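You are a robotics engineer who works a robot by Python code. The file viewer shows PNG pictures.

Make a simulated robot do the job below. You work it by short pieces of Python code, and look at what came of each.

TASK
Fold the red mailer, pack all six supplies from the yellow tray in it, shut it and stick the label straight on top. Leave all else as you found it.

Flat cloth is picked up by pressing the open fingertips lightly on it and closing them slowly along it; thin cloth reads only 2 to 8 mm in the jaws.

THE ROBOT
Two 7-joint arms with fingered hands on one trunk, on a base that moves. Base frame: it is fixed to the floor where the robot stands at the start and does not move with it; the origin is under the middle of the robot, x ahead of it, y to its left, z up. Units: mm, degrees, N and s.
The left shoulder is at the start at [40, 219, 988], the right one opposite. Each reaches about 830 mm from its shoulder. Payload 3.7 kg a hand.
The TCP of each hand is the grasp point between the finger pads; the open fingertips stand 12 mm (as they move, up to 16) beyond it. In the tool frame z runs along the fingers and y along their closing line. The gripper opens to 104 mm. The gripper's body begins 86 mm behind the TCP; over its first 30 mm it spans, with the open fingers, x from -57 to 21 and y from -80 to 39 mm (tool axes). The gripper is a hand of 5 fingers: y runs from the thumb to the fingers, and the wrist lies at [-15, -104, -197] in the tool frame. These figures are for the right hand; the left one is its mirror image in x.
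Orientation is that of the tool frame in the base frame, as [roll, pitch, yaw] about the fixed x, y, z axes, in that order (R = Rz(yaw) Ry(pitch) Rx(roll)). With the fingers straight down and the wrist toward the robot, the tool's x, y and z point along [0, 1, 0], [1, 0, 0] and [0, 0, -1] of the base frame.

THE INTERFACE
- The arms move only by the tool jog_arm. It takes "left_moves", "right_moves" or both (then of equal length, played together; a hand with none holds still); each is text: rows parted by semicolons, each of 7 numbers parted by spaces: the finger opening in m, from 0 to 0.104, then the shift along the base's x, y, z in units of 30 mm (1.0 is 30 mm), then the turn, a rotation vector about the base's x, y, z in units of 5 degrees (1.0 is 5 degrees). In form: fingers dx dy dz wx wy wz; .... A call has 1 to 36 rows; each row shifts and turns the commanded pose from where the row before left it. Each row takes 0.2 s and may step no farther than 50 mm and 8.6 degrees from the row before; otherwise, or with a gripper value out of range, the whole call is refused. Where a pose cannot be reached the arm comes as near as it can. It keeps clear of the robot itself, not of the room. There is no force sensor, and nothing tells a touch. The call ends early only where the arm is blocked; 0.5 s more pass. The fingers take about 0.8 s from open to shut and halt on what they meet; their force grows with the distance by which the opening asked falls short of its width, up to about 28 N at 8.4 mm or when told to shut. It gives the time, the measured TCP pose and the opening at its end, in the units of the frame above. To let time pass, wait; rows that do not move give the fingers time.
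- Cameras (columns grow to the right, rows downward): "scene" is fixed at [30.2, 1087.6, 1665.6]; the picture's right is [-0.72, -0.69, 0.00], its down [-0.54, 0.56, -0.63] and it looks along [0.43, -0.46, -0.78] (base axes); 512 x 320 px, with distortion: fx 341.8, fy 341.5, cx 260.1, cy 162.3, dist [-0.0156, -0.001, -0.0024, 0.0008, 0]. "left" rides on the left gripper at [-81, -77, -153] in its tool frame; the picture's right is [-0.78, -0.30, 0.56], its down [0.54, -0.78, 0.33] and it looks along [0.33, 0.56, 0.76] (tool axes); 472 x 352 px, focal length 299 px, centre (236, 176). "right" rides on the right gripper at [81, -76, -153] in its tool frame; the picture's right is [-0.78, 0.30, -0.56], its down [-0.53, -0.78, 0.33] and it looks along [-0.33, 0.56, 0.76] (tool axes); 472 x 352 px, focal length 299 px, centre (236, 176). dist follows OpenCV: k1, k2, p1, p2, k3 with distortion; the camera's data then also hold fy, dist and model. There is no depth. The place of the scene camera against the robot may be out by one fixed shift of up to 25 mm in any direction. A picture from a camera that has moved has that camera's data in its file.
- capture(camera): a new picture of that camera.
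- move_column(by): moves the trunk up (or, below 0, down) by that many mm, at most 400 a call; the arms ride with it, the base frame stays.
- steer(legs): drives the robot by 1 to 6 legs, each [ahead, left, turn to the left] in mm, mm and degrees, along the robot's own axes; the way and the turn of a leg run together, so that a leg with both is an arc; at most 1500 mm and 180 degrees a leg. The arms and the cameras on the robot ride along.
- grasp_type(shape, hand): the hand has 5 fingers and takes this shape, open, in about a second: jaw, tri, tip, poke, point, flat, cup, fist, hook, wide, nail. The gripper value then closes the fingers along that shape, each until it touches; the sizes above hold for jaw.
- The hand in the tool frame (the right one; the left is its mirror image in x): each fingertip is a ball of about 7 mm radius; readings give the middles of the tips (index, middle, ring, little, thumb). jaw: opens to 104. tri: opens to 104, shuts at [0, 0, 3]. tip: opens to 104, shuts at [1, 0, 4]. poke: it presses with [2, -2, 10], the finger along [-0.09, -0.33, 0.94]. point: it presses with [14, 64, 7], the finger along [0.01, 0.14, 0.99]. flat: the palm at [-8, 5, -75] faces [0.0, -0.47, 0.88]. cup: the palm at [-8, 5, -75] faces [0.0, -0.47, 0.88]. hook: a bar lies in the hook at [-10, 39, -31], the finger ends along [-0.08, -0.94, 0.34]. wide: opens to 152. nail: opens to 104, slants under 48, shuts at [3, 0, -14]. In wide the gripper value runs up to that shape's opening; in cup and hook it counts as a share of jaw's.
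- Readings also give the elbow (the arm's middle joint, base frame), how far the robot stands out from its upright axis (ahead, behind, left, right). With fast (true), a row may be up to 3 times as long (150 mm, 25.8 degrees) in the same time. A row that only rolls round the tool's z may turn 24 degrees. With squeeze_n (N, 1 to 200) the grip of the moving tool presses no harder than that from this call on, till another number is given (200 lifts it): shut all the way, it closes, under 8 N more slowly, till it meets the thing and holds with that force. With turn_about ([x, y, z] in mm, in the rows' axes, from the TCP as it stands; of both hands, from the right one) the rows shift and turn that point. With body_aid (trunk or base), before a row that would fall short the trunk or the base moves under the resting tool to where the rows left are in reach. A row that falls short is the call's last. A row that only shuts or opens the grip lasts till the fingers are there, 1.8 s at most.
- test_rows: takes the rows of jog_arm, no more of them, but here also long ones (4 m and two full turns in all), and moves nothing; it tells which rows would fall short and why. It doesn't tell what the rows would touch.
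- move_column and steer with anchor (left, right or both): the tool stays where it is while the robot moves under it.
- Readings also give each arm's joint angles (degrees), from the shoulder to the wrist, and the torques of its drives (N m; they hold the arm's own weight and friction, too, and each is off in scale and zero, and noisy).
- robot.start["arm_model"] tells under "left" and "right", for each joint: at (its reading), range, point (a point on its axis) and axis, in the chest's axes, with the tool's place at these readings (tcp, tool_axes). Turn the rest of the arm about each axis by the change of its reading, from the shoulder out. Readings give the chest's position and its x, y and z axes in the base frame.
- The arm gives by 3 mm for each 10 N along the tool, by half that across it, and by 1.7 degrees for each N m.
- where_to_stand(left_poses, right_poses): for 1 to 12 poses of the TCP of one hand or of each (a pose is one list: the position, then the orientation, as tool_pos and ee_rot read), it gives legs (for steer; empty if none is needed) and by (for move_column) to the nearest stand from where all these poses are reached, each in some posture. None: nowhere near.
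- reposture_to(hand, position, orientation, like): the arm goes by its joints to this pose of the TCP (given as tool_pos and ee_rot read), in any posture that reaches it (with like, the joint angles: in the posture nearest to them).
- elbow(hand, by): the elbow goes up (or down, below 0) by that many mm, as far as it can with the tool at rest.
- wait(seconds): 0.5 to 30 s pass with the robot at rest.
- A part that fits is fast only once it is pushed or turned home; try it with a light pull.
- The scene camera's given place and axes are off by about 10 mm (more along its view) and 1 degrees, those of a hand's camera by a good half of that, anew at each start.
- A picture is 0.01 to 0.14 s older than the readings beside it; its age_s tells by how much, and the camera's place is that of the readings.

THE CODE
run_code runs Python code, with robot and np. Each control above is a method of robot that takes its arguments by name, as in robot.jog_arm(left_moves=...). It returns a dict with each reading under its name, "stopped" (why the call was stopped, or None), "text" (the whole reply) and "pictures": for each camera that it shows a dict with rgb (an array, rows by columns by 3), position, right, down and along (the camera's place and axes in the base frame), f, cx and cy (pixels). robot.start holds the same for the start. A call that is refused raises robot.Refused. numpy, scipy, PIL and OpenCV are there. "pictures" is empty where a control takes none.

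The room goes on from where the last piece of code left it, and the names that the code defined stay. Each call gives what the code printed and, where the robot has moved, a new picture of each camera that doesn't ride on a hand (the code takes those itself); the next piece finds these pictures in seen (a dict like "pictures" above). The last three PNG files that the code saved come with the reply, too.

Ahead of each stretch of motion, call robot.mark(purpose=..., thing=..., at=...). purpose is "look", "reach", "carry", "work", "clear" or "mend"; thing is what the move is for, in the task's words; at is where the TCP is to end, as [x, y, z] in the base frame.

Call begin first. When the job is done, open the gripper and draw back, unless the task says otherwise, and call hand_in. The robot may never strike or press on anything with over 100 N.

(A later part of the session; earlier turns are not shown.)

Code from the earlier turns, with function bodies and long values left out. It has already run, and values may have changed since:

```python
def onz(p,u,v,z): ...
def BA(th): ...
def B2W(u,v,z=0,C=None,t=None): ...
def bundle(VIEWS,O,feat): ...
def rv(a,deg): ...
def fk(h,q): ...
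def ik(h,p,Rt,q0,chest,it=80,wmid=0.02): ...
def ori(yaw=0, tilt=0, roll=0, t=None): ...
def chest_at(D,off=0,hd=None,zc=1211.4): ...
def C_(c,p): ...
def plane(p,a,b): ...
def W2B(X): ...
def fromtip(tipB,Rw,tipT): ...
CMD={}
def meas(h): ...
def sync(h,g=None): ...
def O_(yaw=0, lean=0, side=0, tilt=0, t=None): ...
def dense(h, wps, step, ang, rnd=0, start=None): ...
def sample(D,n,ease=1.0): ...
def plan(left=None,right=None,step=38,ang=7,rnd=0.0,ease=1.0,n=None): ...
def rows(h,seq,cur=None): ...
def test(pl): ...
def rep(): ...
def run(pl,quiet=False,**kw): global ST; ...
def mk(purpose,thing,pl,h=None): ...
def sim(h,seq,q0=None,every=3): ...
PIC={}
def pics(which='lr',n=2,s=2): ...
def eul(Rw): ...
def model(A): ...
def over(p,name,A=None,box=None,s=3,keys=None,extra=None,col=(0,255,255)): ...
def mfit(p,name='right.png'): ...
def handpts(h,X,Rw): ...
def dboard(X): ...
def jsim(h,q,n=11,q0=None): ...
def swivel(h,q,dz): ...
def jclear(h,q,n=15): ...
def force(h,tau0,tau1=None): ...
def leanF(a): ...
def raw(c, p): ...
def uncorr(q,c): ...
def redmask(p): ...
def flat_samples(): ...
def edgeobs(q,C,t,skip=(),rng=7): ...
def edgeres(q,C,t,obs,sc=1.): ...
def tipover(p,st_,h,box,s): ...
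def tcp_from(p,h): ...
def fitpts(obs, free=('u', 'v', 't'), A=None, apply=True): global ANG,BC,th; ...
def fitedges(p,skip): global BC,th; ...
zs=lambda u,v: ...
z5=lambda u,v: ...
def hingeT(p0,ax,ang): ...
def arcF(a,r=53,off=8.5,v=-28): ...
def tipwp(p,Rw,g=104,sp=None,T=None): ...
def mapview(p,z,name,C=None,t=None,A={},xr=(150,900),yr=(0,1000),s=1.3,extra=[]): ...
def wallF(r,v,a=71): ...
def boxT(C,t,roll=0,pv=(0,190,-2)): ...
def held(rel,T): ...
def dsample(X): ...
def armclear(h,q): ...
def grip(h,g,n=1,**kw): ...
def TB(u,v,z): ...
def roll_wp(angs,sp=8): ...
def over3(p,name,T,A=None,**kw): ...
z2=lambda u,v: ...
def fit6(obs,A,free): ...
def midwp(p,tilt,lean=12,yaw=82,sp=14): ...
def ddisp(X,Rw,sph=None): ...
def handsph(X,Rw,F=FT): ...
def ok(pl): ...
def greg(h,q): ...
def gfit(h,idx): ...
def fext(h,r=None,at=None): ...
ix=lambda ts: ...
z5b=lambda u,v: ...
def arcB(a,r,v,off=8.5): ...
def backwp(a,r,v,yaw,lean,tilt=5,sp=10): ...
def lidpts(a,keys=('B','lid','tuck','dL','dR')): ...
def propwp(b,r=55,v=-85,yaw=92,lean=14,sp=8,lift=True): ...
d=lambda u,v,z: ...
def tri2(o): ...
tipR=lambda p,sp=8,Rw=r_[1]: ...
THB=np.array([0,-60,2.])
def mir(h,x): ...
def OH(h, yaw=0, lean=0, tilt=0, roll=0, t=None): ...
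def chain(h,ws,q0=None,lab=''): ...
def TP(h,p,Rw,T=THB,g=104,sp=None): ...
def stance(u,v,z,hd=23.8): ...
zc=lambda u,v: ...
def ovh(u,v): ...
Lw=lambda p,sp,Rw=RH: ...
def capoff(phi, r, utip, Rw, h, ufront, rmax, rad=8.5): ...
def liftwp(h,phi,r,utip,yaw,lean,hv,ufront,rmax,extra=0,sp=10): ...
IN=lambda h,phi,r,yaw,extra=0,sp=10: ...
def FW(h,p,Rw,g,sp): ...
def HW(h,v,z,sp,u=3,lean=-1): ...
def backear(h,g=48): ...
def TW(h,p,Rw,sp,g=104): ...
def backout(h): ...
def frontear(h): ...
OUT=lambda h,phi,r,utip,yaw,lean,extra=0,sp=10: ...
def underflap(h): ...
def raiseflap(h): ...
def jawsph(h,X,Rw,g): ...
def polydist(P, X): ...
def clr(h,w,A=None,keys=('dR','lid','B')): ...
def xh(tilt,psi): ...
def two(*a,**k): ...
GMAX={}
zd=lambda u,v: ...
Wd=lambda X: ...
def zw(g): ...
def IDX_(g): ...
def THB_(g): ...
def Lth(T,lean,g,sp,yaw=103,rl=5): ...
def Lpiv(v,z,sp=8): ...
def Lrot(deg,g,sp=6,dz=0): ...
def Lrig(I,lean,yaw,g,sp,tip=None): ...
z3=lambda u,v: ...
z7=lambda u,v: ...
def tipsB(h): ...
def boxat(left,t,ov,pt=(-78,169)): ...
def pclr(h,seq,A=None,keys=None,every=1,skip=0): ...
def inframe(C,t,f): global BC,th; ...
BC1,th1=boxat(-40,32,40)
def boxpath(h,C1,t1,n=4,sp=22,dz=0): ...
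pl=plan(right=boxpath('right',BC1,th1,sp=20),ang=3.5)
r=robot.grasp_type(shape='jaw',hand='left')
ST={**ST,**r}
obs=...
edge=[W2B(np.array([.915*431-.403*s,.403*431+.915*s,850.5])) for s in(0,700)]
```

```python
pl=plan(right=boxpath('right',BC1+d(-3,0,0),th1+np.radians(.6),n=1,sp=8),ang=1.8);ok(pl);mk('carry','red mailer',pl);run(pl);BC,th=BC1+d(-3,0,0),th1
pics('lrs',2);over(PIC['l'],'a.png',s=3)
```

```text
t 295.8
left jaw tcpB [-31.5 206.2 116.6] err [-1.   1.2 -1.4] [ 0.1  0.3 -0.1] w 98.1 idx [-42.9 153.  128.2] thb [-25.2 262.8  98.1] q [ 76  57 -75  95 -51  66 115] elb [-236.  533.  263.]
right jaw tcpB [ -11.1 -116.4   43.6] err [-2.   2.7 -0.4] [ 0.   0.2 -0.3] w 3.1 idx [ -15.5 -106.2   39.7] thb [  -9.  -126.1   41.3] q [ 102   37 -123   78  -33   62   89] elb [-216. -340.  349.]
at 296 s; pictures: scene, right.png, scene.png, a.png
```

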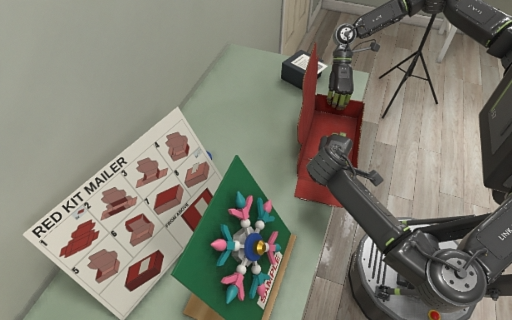

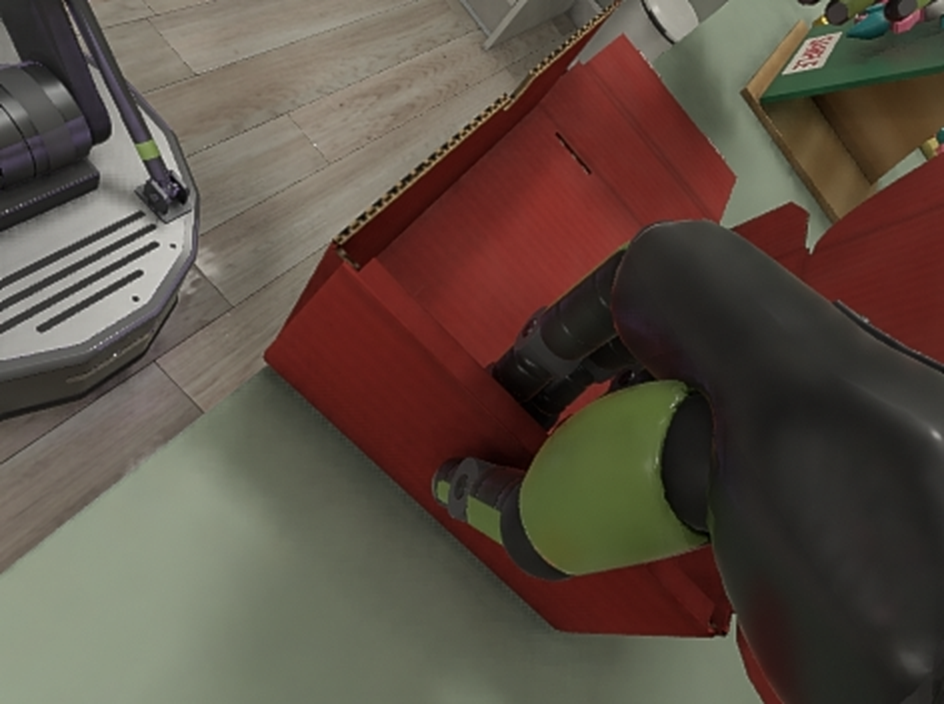

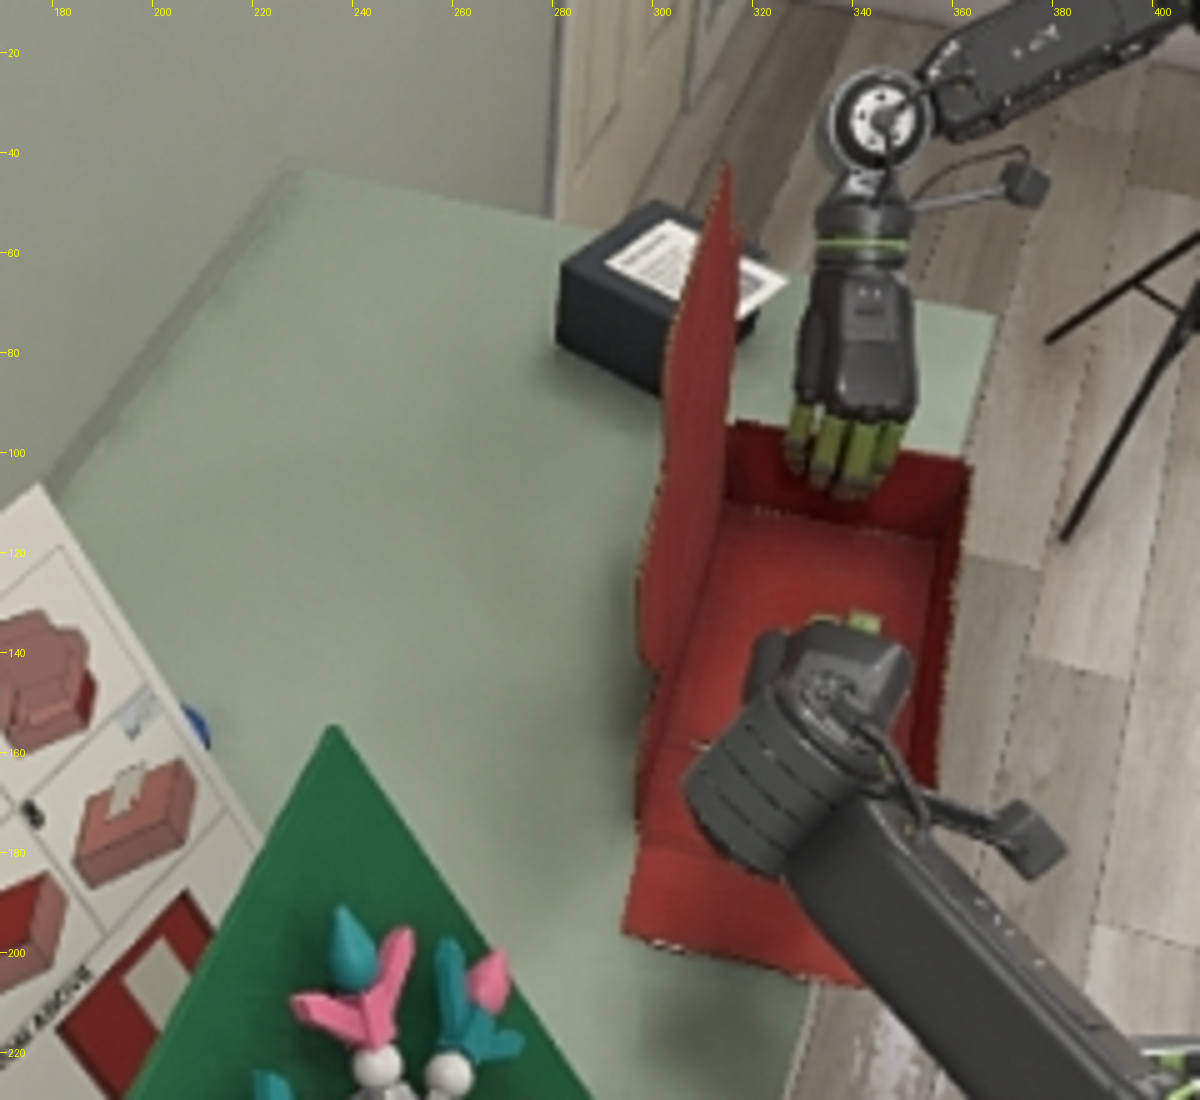

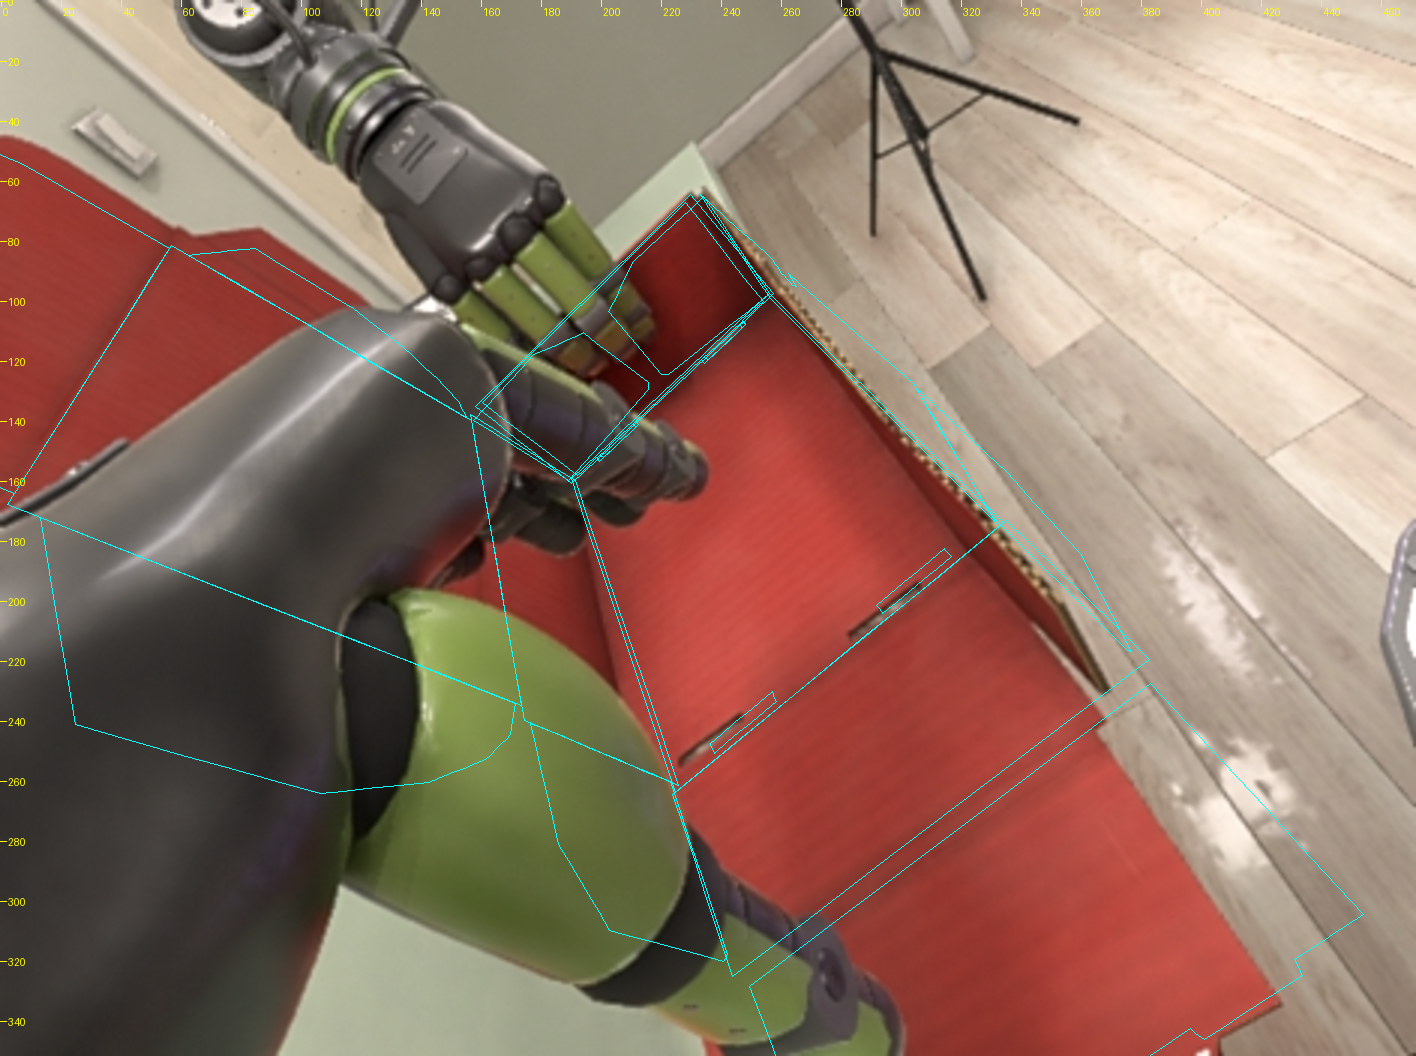

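```python
obs=[(PIC['l'],(-56,111.5,0),z3(921,584)),(PIC['l'],(-25,111.5,0),z3(849,636)),(PIC['l'],(25,111.5,0),z3(742,716)),(PIC['l'],(56,111.5,0),z3(679,762)),(PIC['l'],('iL',1),z3(1282,1004)),(PIC['r'],(-56,112.5,0),z2(556,133)),(PIC['r'],('iL',10),z2(736,178)),(PIC['r'],('iL',1),z2(625,35)),(PIC['r'],(-78,-120,-1.5),z2(264,357)),(PIC['r'],(78,-120,-1.5),z2(557,630))]
fitpts(obs,free=('u','v','t'),apply=True)
for u,v in((-76,-117),(-76,0),(-76,117),(-78,169),(-71,240)): print(u,v,ovh(u,v))
need=40-ovh(-78,169);pull=need*226/295;print(pull)
Rl=OH('left',97,10)
wl=[FW('left',(-55,-112,92),Rl,100,24),FW('left',(-63,-100,50),Rl,100,16),FW('left',(-73.5-pull,-100,47),Rl,100,7)]
pl=plan(left=wl,rnd=.3);pclr('left',pl['left'][:-3]);sim('left',pl['left']);ok(pl)
mk('carry','red mailer',pl);run(pl);pics('lrs',2);over(PIC['l'],'a.png',s=3)
```

```text
{'u': np.float64(9.5), 'v': np.float64(0.6), 't': np.float64(-3.4)} res [-1.4  1.7 -0.7  1.8 -0.4  1.8 -0.2  2.1 -1.5 -1.1 -0.5 -0.8 -2.4 -0.9
 -3.6 -1.1 -0.6 -0.1 -0.7 -3.1]
pose [389.9 352.2 853.6] 28.58
-76 -117 -1.8
-76 0 8.0
-76 117 17.8
-78 169 24.1
-71 240 23.1
12.181016949152541
left 7 {'base': (39, 6), 'F': (0, 6), 'eFL': (5, 6), 'oL': (28, 6), 'iL': (20, 6), 'tab': (25, 6)}
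   0 [ 77  57 -78  97 -52  63 116] e0 elb [-220.  534.  267.] wr [  5. 346. 275.]
   3 [ 79  53 -86 102 -60  56 123] e0 elb [-204.  520.  266.] wr [-13. 298. 246.]
   6 [ 75  53 -87 103 -63  52 123] e0 elb [-206.  519.  253.] wr [-25. 290. 219.]
   9 [ 75  54 -86 107 -65  51 125] e0 elb [-213.  525.  252.] wr [-41. 290. 217.]
t 298.2
left jaw tcpB [-73.4 157.8  39.1] err [-0.6  2.2 -1.4] [-0.1 -0.1  0.2] w 97.2 idx [-85.2 103.8  45.1] thb [-67.3 213.1  27.8] q [ 72  54 -83 107 -66  52 126] elb [-215.  529.  244.]
right jaw tcpB [ -10.3 -116.4   43.2] err [-2.2  2.4 -0.8] [ 0.2  0.2 -0.4] w 1.8 idx [ -21.1 -109.    38.5] thb [  -7.1 -126.    40. ] q [ 102   37 -123   78  -33   62   89] elb [-218. -337.  349.]
at 298 s; pictures: scene, right.png, scene.png, a.png
```

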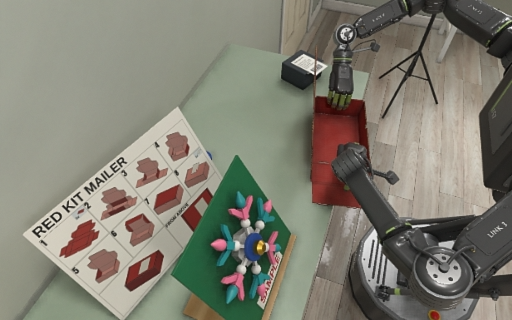

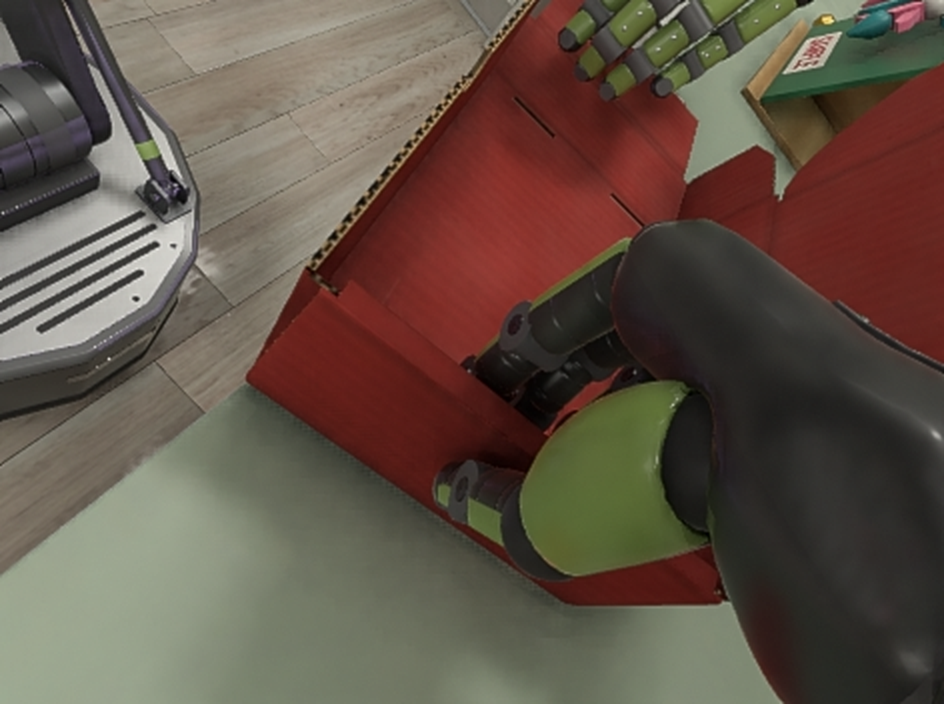

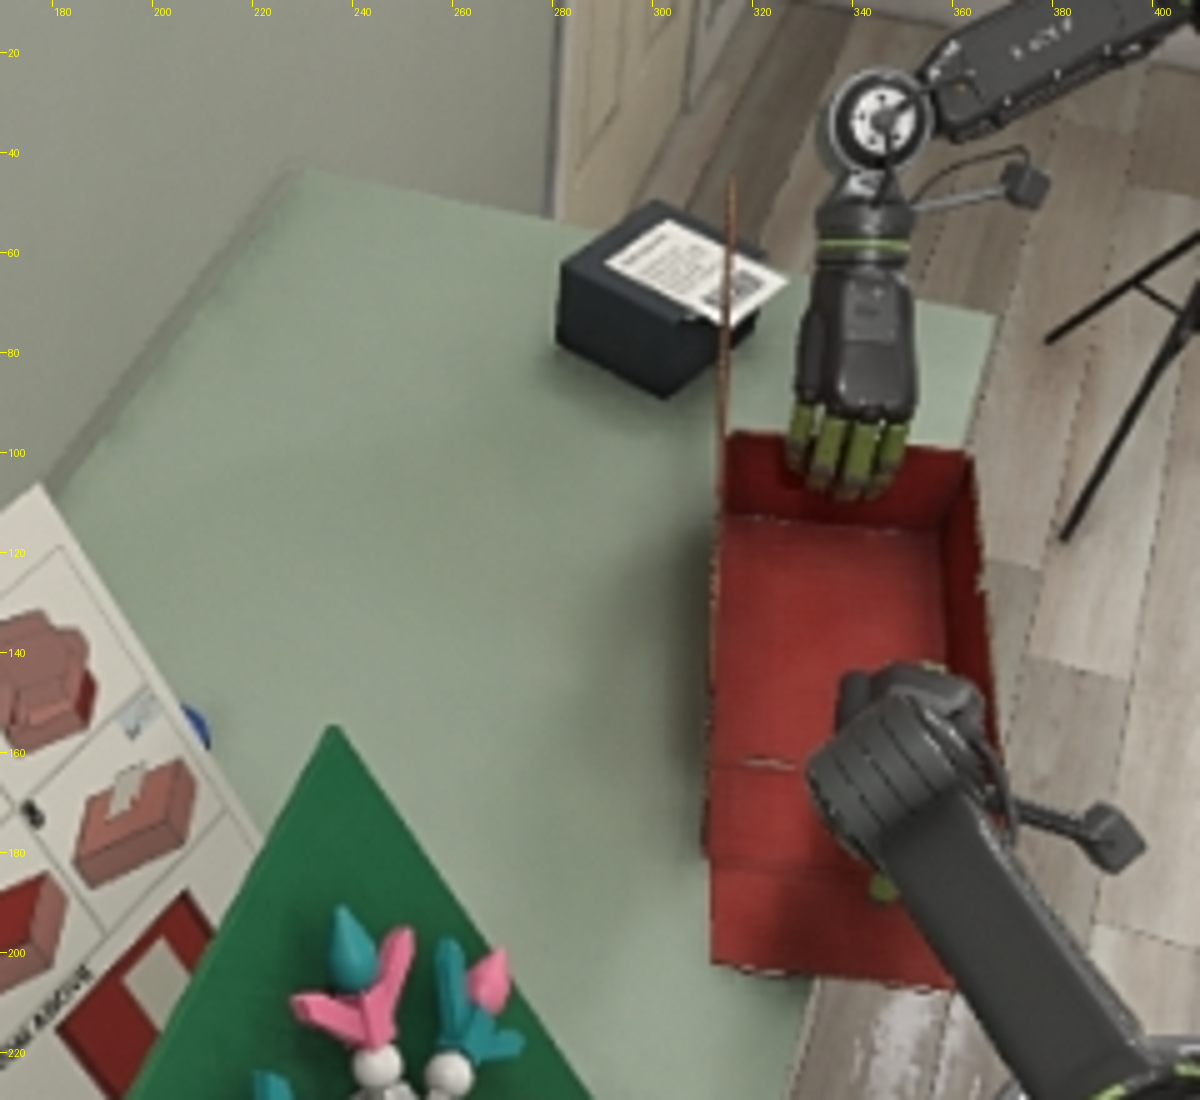

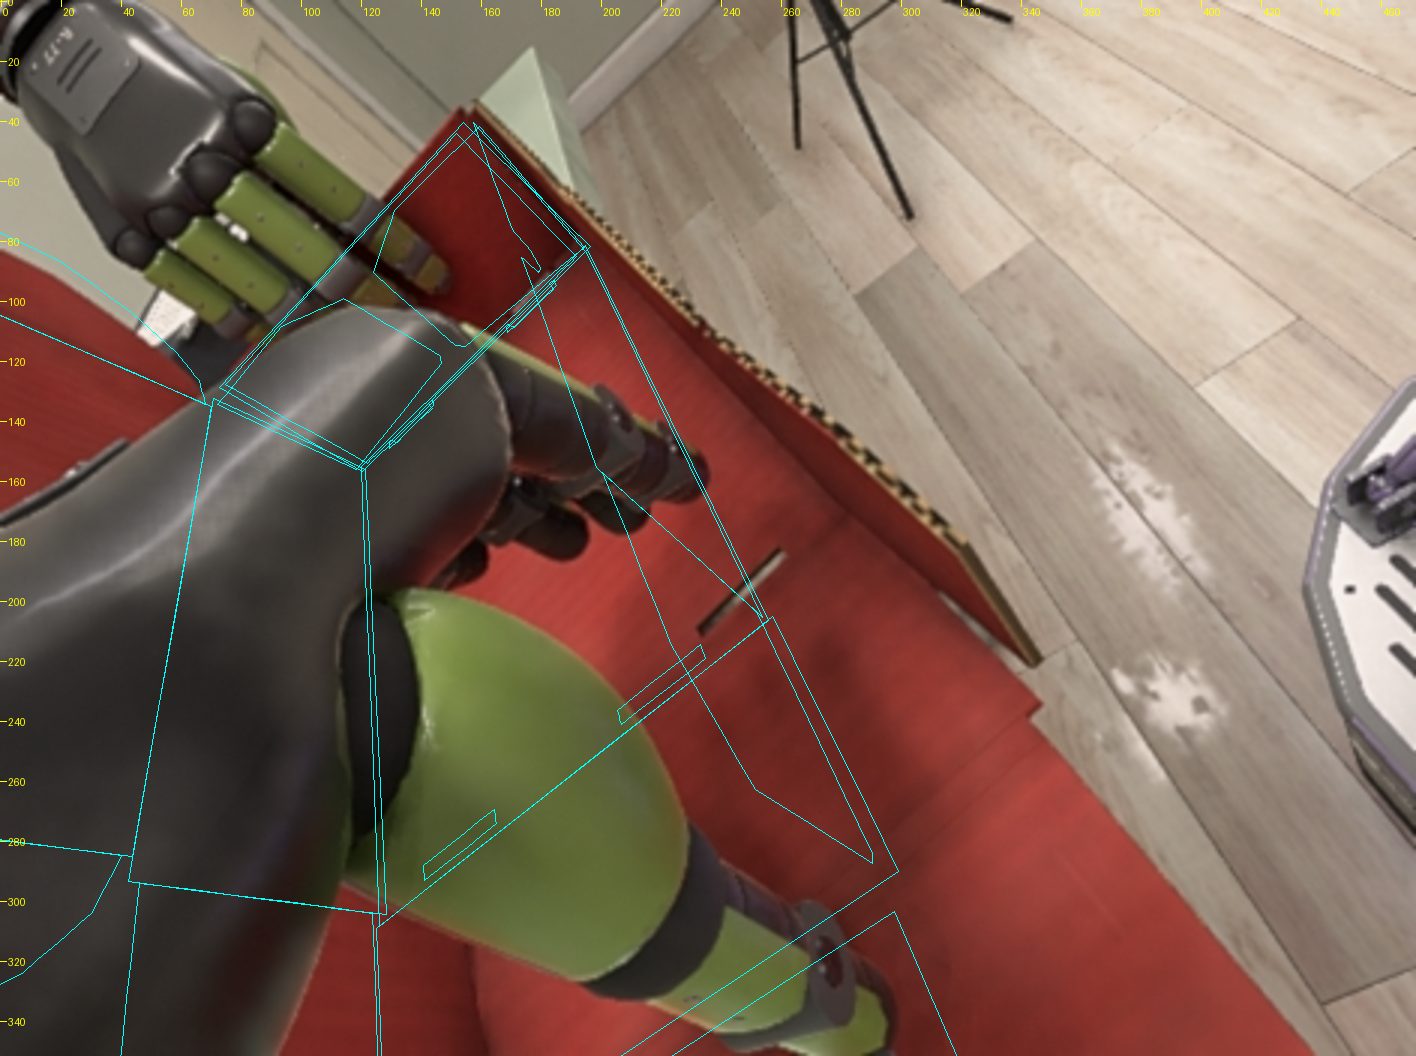

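```python
def fitL(obs,free=('u','v','t'),guess=0):
    global BC,th
    fitpts(obs,free=free,apply=True)
    print('ovh',{(u,v):float(ovh(u,v)) for u,v in((-76,-117),(-76,0),(-76,117),(-78,169),(-71,240),(0,160),(25,25))})
obs=[(PIC['l'],(-56,111.5,0),z3(783,551)),(PIC['l'],(-25,111.5,0),z3(700,632)),(PIC['l'],('oL',1),z3(1043,704)),(PIC['r'],(-56,112.5,0),z2(514,96)),(PIC['r'],(-25,112.5,0),z2(554,135)),(PIC['r'],('iL',10),z2(698,122)),(PIC['r'],(-78,-120,-1.5),z2(246,379)),(PIC['r'],(78,-120,-1.5),z2(567,604)),(PIC['s'],('iL',10),zs(711,962))]
fitL(obs);rep()
```

```text
{'u': np.float64(-16.2), 'v': np.float64(-0.9), 't': np.float64(7.9)} res [-1.5  1.7 -0.7  1.4 -2.9 -1.4 -0.1  0.  -1.1 -0.5 -2.6 -0.6 -0.1 -0.4
 -0.4 -2.8  0.5  0.7]
pose [376.1 343.7 853.6] 36.49
ovh {(-76, -117): -3.2, (-76, 0): 22.5, (-76, 117): 48.2, (-78, 169): 61.6, (-71, 240): 70.4, (0, 160): -16.4, (25, 25): -70.5}
left jaw tcpB [-34.8 165.   39.1] err [-0.3  2.3 -1.4] [-0.1 -0.1  0.2] w 97.2 idx [-53.9 113.2  45.1] thb [-21.1 219.   27.8] q [ 72  54 -83 107 -66  52 126] elb [-124.  552.  244.]
right jaw tcpB [ -10.  -115.2   43.2] err [-1.8  2.7 -0.8] [ 0.2  0.2 -0.4] w 1.8 idx [ -19.7 -106.4   38.5] thb [  -8.1 -125.1   40. ] q [ 102   37 -123   78  -33   62   89] elb [-247. -305.  349.]
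at 298 s; pictures: none, as the robot has not moved
```

```python
cR=CMD['right'];cL=CMD['left']
w0=IN('left',0,50,25,4);p0=W2B(w0[0]+w0[1]@THB);print(p0)
O=lambda y,l:OH('left',y,l)
wl=[(cL[0]+d(6,6,32),cL[1],104,20),TW('left',(-35,-262,72),O(85,24),30),TW('left',(-92,-285,52),O(52,42),32),TW('left',(-112,-258,8),O(30,49),26),TW('left',(-100,-250,p0[2]),O(25,50),16)]
wr=[(cR[0],cR[1],36,10),(B2W(-6,-113,70),OH('right',94,0),44,20),(B2W(-4,-105,102),OH('right',92,0),56,26),(B2W(2,-20,100),OH('right',90,0),90,34),(B2W(8,75,72),OH('right',90,-1),104,34),HW('right',-99,30,22,u=10)]
pl=plan(left=wl,right=wr,rnd=.45);pclr('left',pl['left']);pclr('right',pl['right'],skip=2);sim('left',pl['left']);sim('right',pl['right']);test(pl)
```

```text
[-52.         240.         -36.16732985]
left 18 {'F': (17, 0), 'eFL': (18, 0), 'oL': (38, 0), 'iL': (27, 15), 'tab': (34, 0)}
right 18 {'base': (19, 17), 'B': (26, 17), 'lid': (19, 17), 'tuck': (35, 17), 'eBL': (17, 17), 'oL': (15, 17), 'iL': (35, 17), 'dL': (18, 17), 'eFR': (11, 2), 'eBR': (14, 2), 'oR': (16, 4), 'iR': (13, 2), 'tab': (20, 17)}
   0 [ 73  55 -83 107 -65  53 126] e0 elb [-124.  550.  249.] wr [ 17. 293. 226.]
   3 [ 75  65 -83 114 -59  44 128] e0 elb [-162.  591.  267.] wr [ -3. 345. 244.]
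   6 [ 67  80 -83 126 -55  23 126] e0 elb [-232.  637.  279.] wr [-66. 402. 223.]
   9 [ 51  92 -82 138 -78  -8 145] e0 elb [-286.  658.  300.] wr [-150.  424.  186.]
   12 [ 27  86 -79 144 -64 -43 117] e11 elb [-275.  653.  268.] wr [-223.  397.  133.]
   13 [ 18  79 -77 144 -65 -54 110] e10 elb [-270.  644.  230.] wr [-245.  377.  113.]
   15 [  7  69 -70 140 -68 -60 105] e0 elb [-281.  628.  176.] wr [-259.  351.   82.]
   17 [  0  63 -64 136 -71 -59 105] e0 elb [-297.  618.  147.] wr [-258.  340.   58.]
   0 [  92   40 -105   77  -48   68   97] e0 elb [-253. -318.  306.] wr [  16. -221.  241.]
   3 [ 86  41 -91  78 -57  75 104] e0 elb [-257. -321.  283.] wr [  16. -217.  261.]
   6 [ 89  40 -89  81 -57  74 112] e0 elb [-251. -317.  298.] wr [  15. -193.  298.]
   9 [ 90  33 -91  84 -59  67 122] e0 elb [-225. -291.  301.] wr [  17. -125.  296.]
   12 [ 90  24 -94  83 -62  61 128] e0 elb [-195. -253.  299.] wr [ 21. -56. 279.]
   15 [ 87  18 -95  80 -65  57 130] e0 elb [-179. -223.  283.] wr [ 24. -13. 249.]
   17 [ 84  16 -95  79 -68  56 131] e0 elb [-175. -213.  269.] wr [ 25.  -2. 229.]
TEST 18 left hand would fall short: row 13, 14 (row 13: joint 4 at its end (1 is at the shoulder); short by 10.0 mm and 6.0 degrees; another posture of the arm reaches the last pose; with body_aid the robot looks for a place from which the rows are in reach)
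left fingertips at the last pose, as now bent (base frame): [[221.0, 496.0, 903.0], [219.0, 512.0, 905.0], [214.0, 528.0, 908.0], [195.0, 540.0, 917.0], [148.0, 487.0, 818.0]]
right fingertips at the last pose, as now bent (base frame): [[310.0, 431.0, 879.0], [327.0, 442.0, 880.0], [341.0, 452.0, 884.0], [353.0, 460.0, 897.0], [330.0, 422.0, 881.0]]
at 298 s; pictures: scene
```

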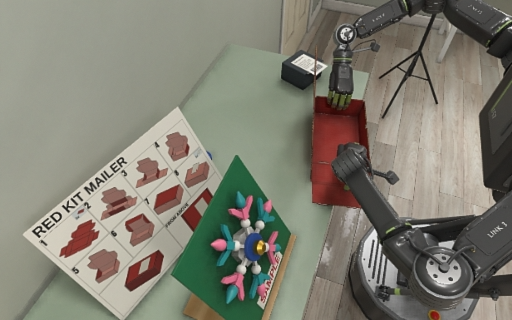

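```python
wl=[(cL[0]+d(6,10,22),cL[1],104,20),TW('left',(-25,-272,52),O(86,24),30),TW('left',(-42,-306,14),O(66,40),28),TW('left',(-58,-300,-34),O(46,49),22)]
pl=plan(left=wl,right=wr,rnd=.45);pclr('left',pl['left']);q=sim('left',pl['left']);test(pl)
pl2=plan(left=wl+[TW('left',(-60,-264,-42),O(31,50),16),w0],rnd=.4);pclr('left',pl2['left'])
```

```text
left 13 {'F': (18, 0), 'eFL': (18, 0), 'oL': (39, 0), 'iL': (26, 0), 'tab': (33, 0)}
   0 [ 73  55 -83 107 -65  53 126] e0 elb [-125.  551.  249.] wr [ 18. 295. 225.]
   3 [ 70  67 -81 113 -57  43 123] e0 elb [-172.  598.  259.] wr [ -1. 362. 226.]
   6 [ 54  80 -75 119 -36  25 102] e0 elb [-238.  639.  266.] wr [-51. 428. 184.]
   9 [ 13  86 -51 122  43  19  18] e0 elb [-276.  653.  269.] wr [-114.  458.  121.]
   12 [ -1  80 -50 124  82  34 -29] e0 elb [-287.  650.  233.] wr [-172.  440.   64.]
TEST 13 every row is in reach
left fingertips at the last pose, as now bent (base frame): [[225.0, 533.0, 904.0], [229.0, 550.0, 906.0], [229.0, 566.0, 909.0], [217.0, 584.0, 919.0], [152.0, 551.0, 821.0]]
right fingertips at the last pose, as now bent (base frame): [[310.0, 431.0, 879.0], [327.0, 442.0, 880.0], [341.0, 452.0, 884.0], [353.0, 459.0, 897.0], [329.0, 422.0, 881.0]]
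left 17 {'F': (18, 0), 'eFL': (18, 0), 'oL': (39, 0), 'iL': (-3, 16), 'tab': (34, 0)}
at 298 s; pictures: scene
```

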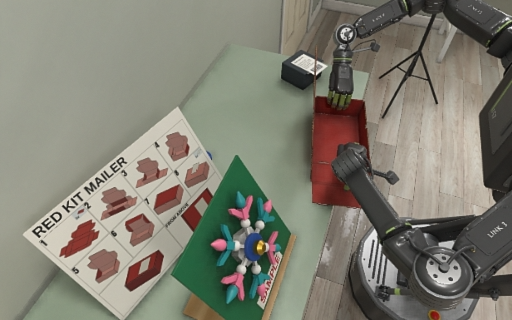

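```python
pl=plan(left=wl,right=wr,rnd=.45);ok(pl);mk('reach','left flap of the red mailer',pl,'left');run(pl,squeeze_n=200);pics('lrs',2);over(PIC['r'],'a.png',s=3)
```

```text
t 302.1
left jaw tcpB [-30.8 275.7  11.8] err [ 1.2  2.6 -1.1] [-0.2 -0.1 -0.2] w 98.2 idx [ -7.8 242.4  54.1] thb [-57.1 303.3 -33.6] q [-16  76 -32 124  78  28 -27] elb [-308.  654.  215.]
right jaw tcpB [  7.9 101.4  31.1] err [-2.1  2.4  1.1] [-0.2  0.1  0. ] w 95.5 idx [  1.2 159.5  28.1] thb [ 7.8 42.4 30.3] q [ 102   11 -122   80  -35   41  115] elb [-173. -185.  357.]
at 304 s; pictures: scene, right.png, scene.png, a.png
```

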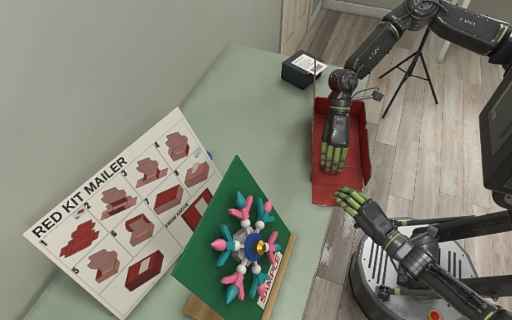

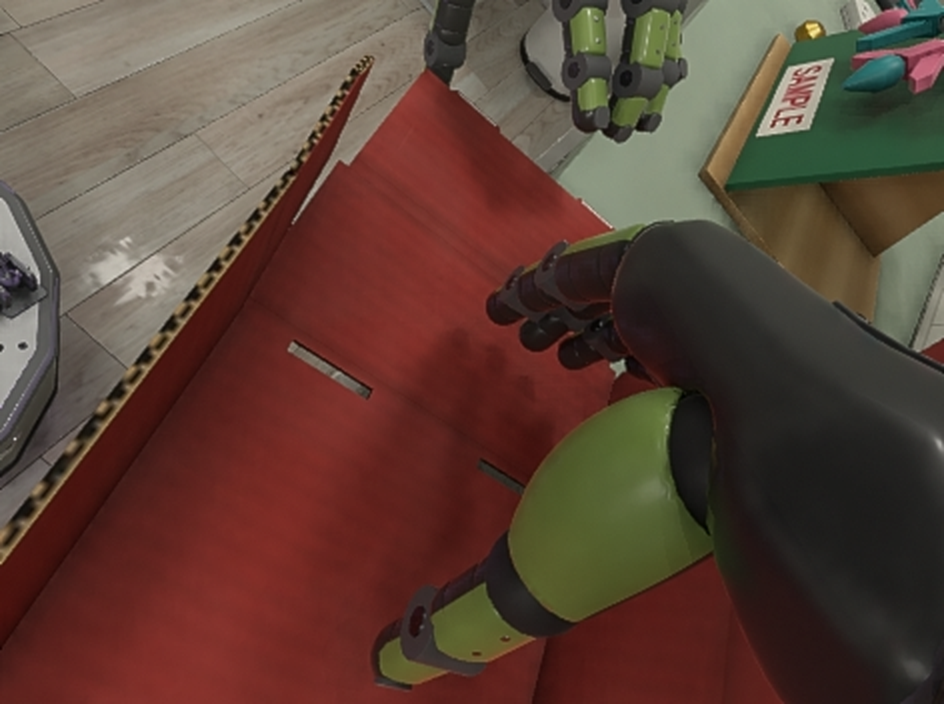

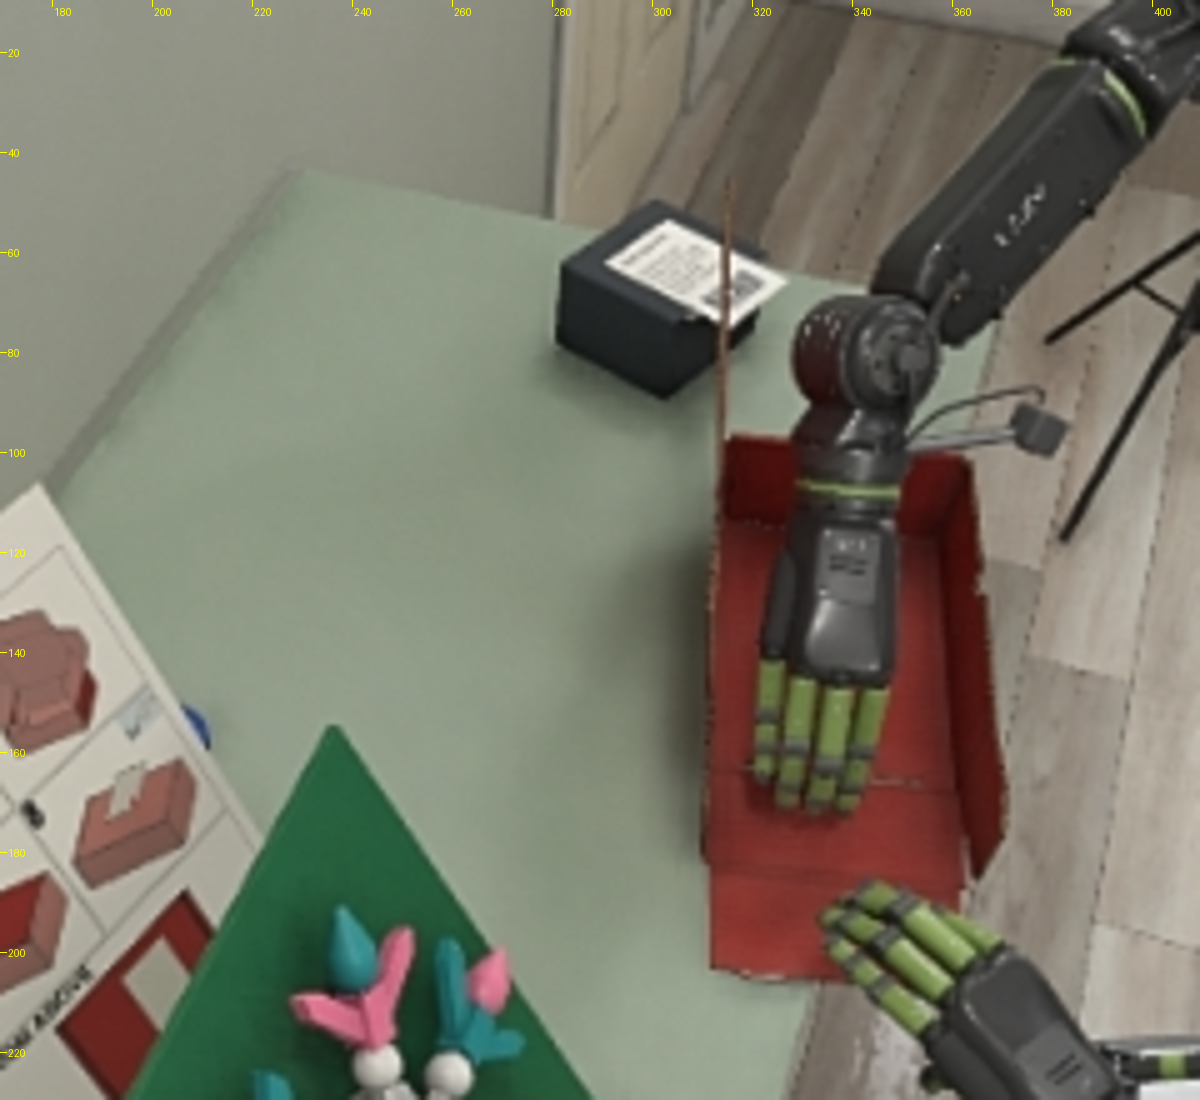

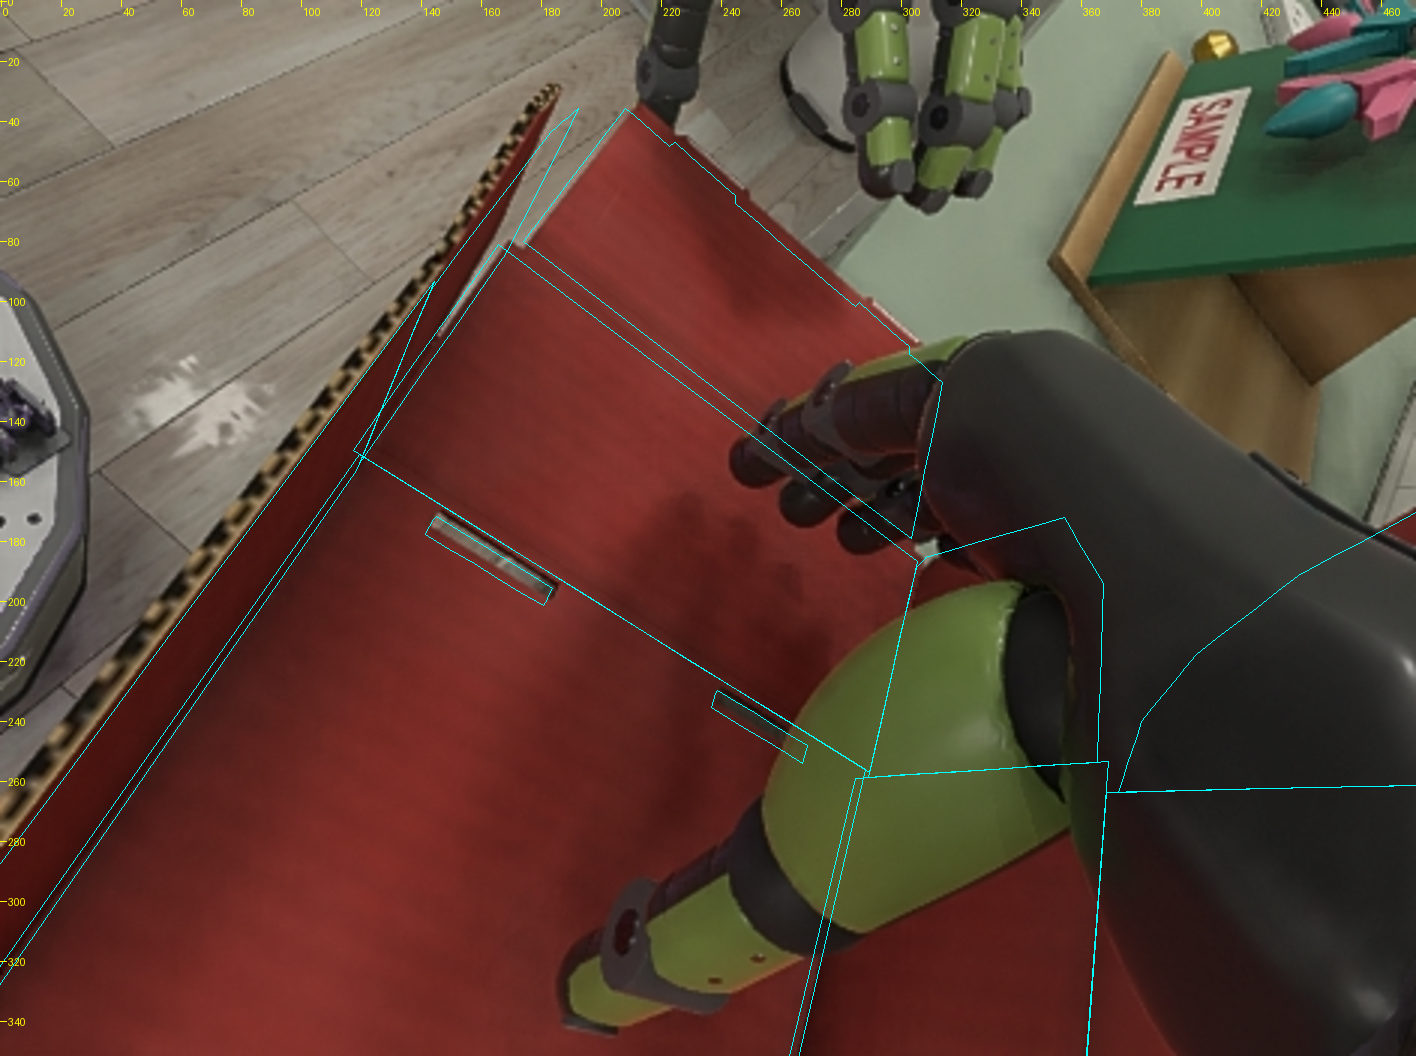

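```python
obs=[(PIC['r'],(-56,111.5,0),z3(437,518)),(PIC['r'],(-25,111.5,0),z3(554,590)),(PIC['r'],(25,111.5,0),z3(719,694)),(PIC['r'],('iL',1),z3(641,103)),(PIC['r'],('oL',1),z3(508,240)),(PIC['r'],('iL',7),z3(872,297)),(PIC['s'],('iL',10),zs(711,966))]
fitL(obs)
w0=IN('left',0,50,25,7)
pl=plan(right=[HW('right',-99,10,12,u=11),HW('right',-99,1,5,u=11)],left=[TW('left',(-60,-266,-44),O(32,50),16),w0],rnd=.3);ok(pl)
mk('reach','left inner wall of the red mailer',pl,'left');run(pl);print(fext('right'))
ws=[IN('left',20,50,28),IN('left',45,52,33),IN('left',68,55,38),IN('left',90,57,42),IN('left',112,57,45)]
pl=plan(left=ws,rnd=.3);test(pl);sim('left',pl['left']);pclr('left',pl['left'],keys=['F','eFL','lid','dL','eBL'])
SR=jawsph('right',*CMD['right']);XR=np.array([p for p,_ in SR]);rR=np.array([r for _,r in SR])
print([round(min((np.linalg.norm(XR-p,axis=1)-rR-r).min() for p,r in jawsph('left',*w))) for w in pl['left']])
```

```text
{'u': np.float64(-0.6), 'v': np.float64(2.3), 't': np.float64(-0.6)} res [ 0.7 -0.5  0.1 -0.3 -0.2 -0.4 -2.1  1.6  0.1  0.3 -2.4  2.  -0.3  0.3]
pose [374.3 345.2 853.6] 35.9
ovh {(-76, -117): -0.9, (-76, 0): 23.7, (-76, 117): 48.3, (-78, 169): 61.2, (-71, 240): 69.3, (0, 160): -16.9, (25, 25): -69.7}
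t 308.8
left jaw tcpB [-19.  225.    5.3] err [-0.6  0.7 -2.8] [-0.   0.1 -0.1] w 99.3 idx [ 14.  202.5  48.1] thb [-53.7 240.9 -41.5] q [-11  52 -38 130 118  40 -85] elb [-342.  590.  100.]
right jaw tcpB [  9.1 100.9   9.3] err [-1.9  1.9  8.3] [ 2.  -0.7  0. ] w 95.6 idx [  2.5 159.    8.4] thb [ 9.  41.9  6.3] q [  98   11 -122   78  -35   39  113] elb [-166. -192.  333.]
[-1.89478281 -1.70371617 19.91773968]
TEST 16 every row is in reach
left fingertips at the last pose, as now bent (base frame): [[302.0, 442.0, 997.0], [306.0, 459.0, 997.0], [306.0, 475.0, 1001.0], [292.0, 493.0, 1010.0], [226.0, 460.0, 907.0]]
   0 [ -7  56 -41 130 119  42 -82] e0 elb [-329.  595.  114.] wr [-209.  332.   60.]
   3 [  2  65 -50 135 122  46 -78] e0 elb [-296.  614.  156.] wr [-204.  344.   88.]
   6 [ 13  70 -57 138 127  45 -77] e0 elb [-275.  622.  186.] wr [-197.  348.  115.]
   9 [ 26  72 -66 140 132  42 -77] e0 elb [-255.  622.  204.] wr [-187.  344.  136.]
   12 [ 40  71 -77 140 136  41 -78] e0 elb [-232.  613.  213.] wr [-177.  332.  149.]
   15 [ 50  68 -86 138 137  41 -77] e0 elb [-208.  600.  214.] wr [-170.  317.  149.]
left 16 {'eFL': (13, 15)}
[29, 35, 42, 48, 53, 56, 57, 56, 55, 55, 54, 51, 48, 41, 33, 29]
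at 309 s; pictures: scene
```

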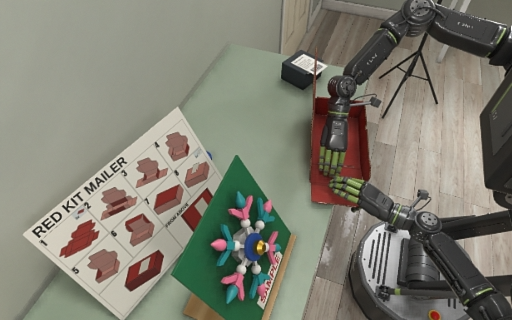

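```python
pl=plan(left=ws[:4],rnd=.3);mk('work','left inner wall of the red mailer',pl);run(pl);print(fext('right'));pics('lrs',1)
```

```text
t 312.4
left jaw tcpB [-23.6 174.9 102.3] err [ 0.9 -0.3 -0.4] [-0.   0.1 -0.2] w 100.1 idx [  1.3 143.7 145.1] thb [-53.8 203.8  53.2] q [ 11  64 -43 140 149  32 -98] elb [-272.  611.  151.]
right jaw tcpB [ 12.2 102.9  10.7] err [1.2 3.9 9.7] [ 1.9 -0.7 -0.5] w 95.6 idx [  6.1 161.1   9.7] thb [11.4 42.8  9.1] q [  98   11 -122   78  -35   39  113] elb [-166. -192.  337.]
[ 1.07499332  1.67722538 19.66735957]
at 314 s; pictures: scene, left.png, right.png, scene.png
```

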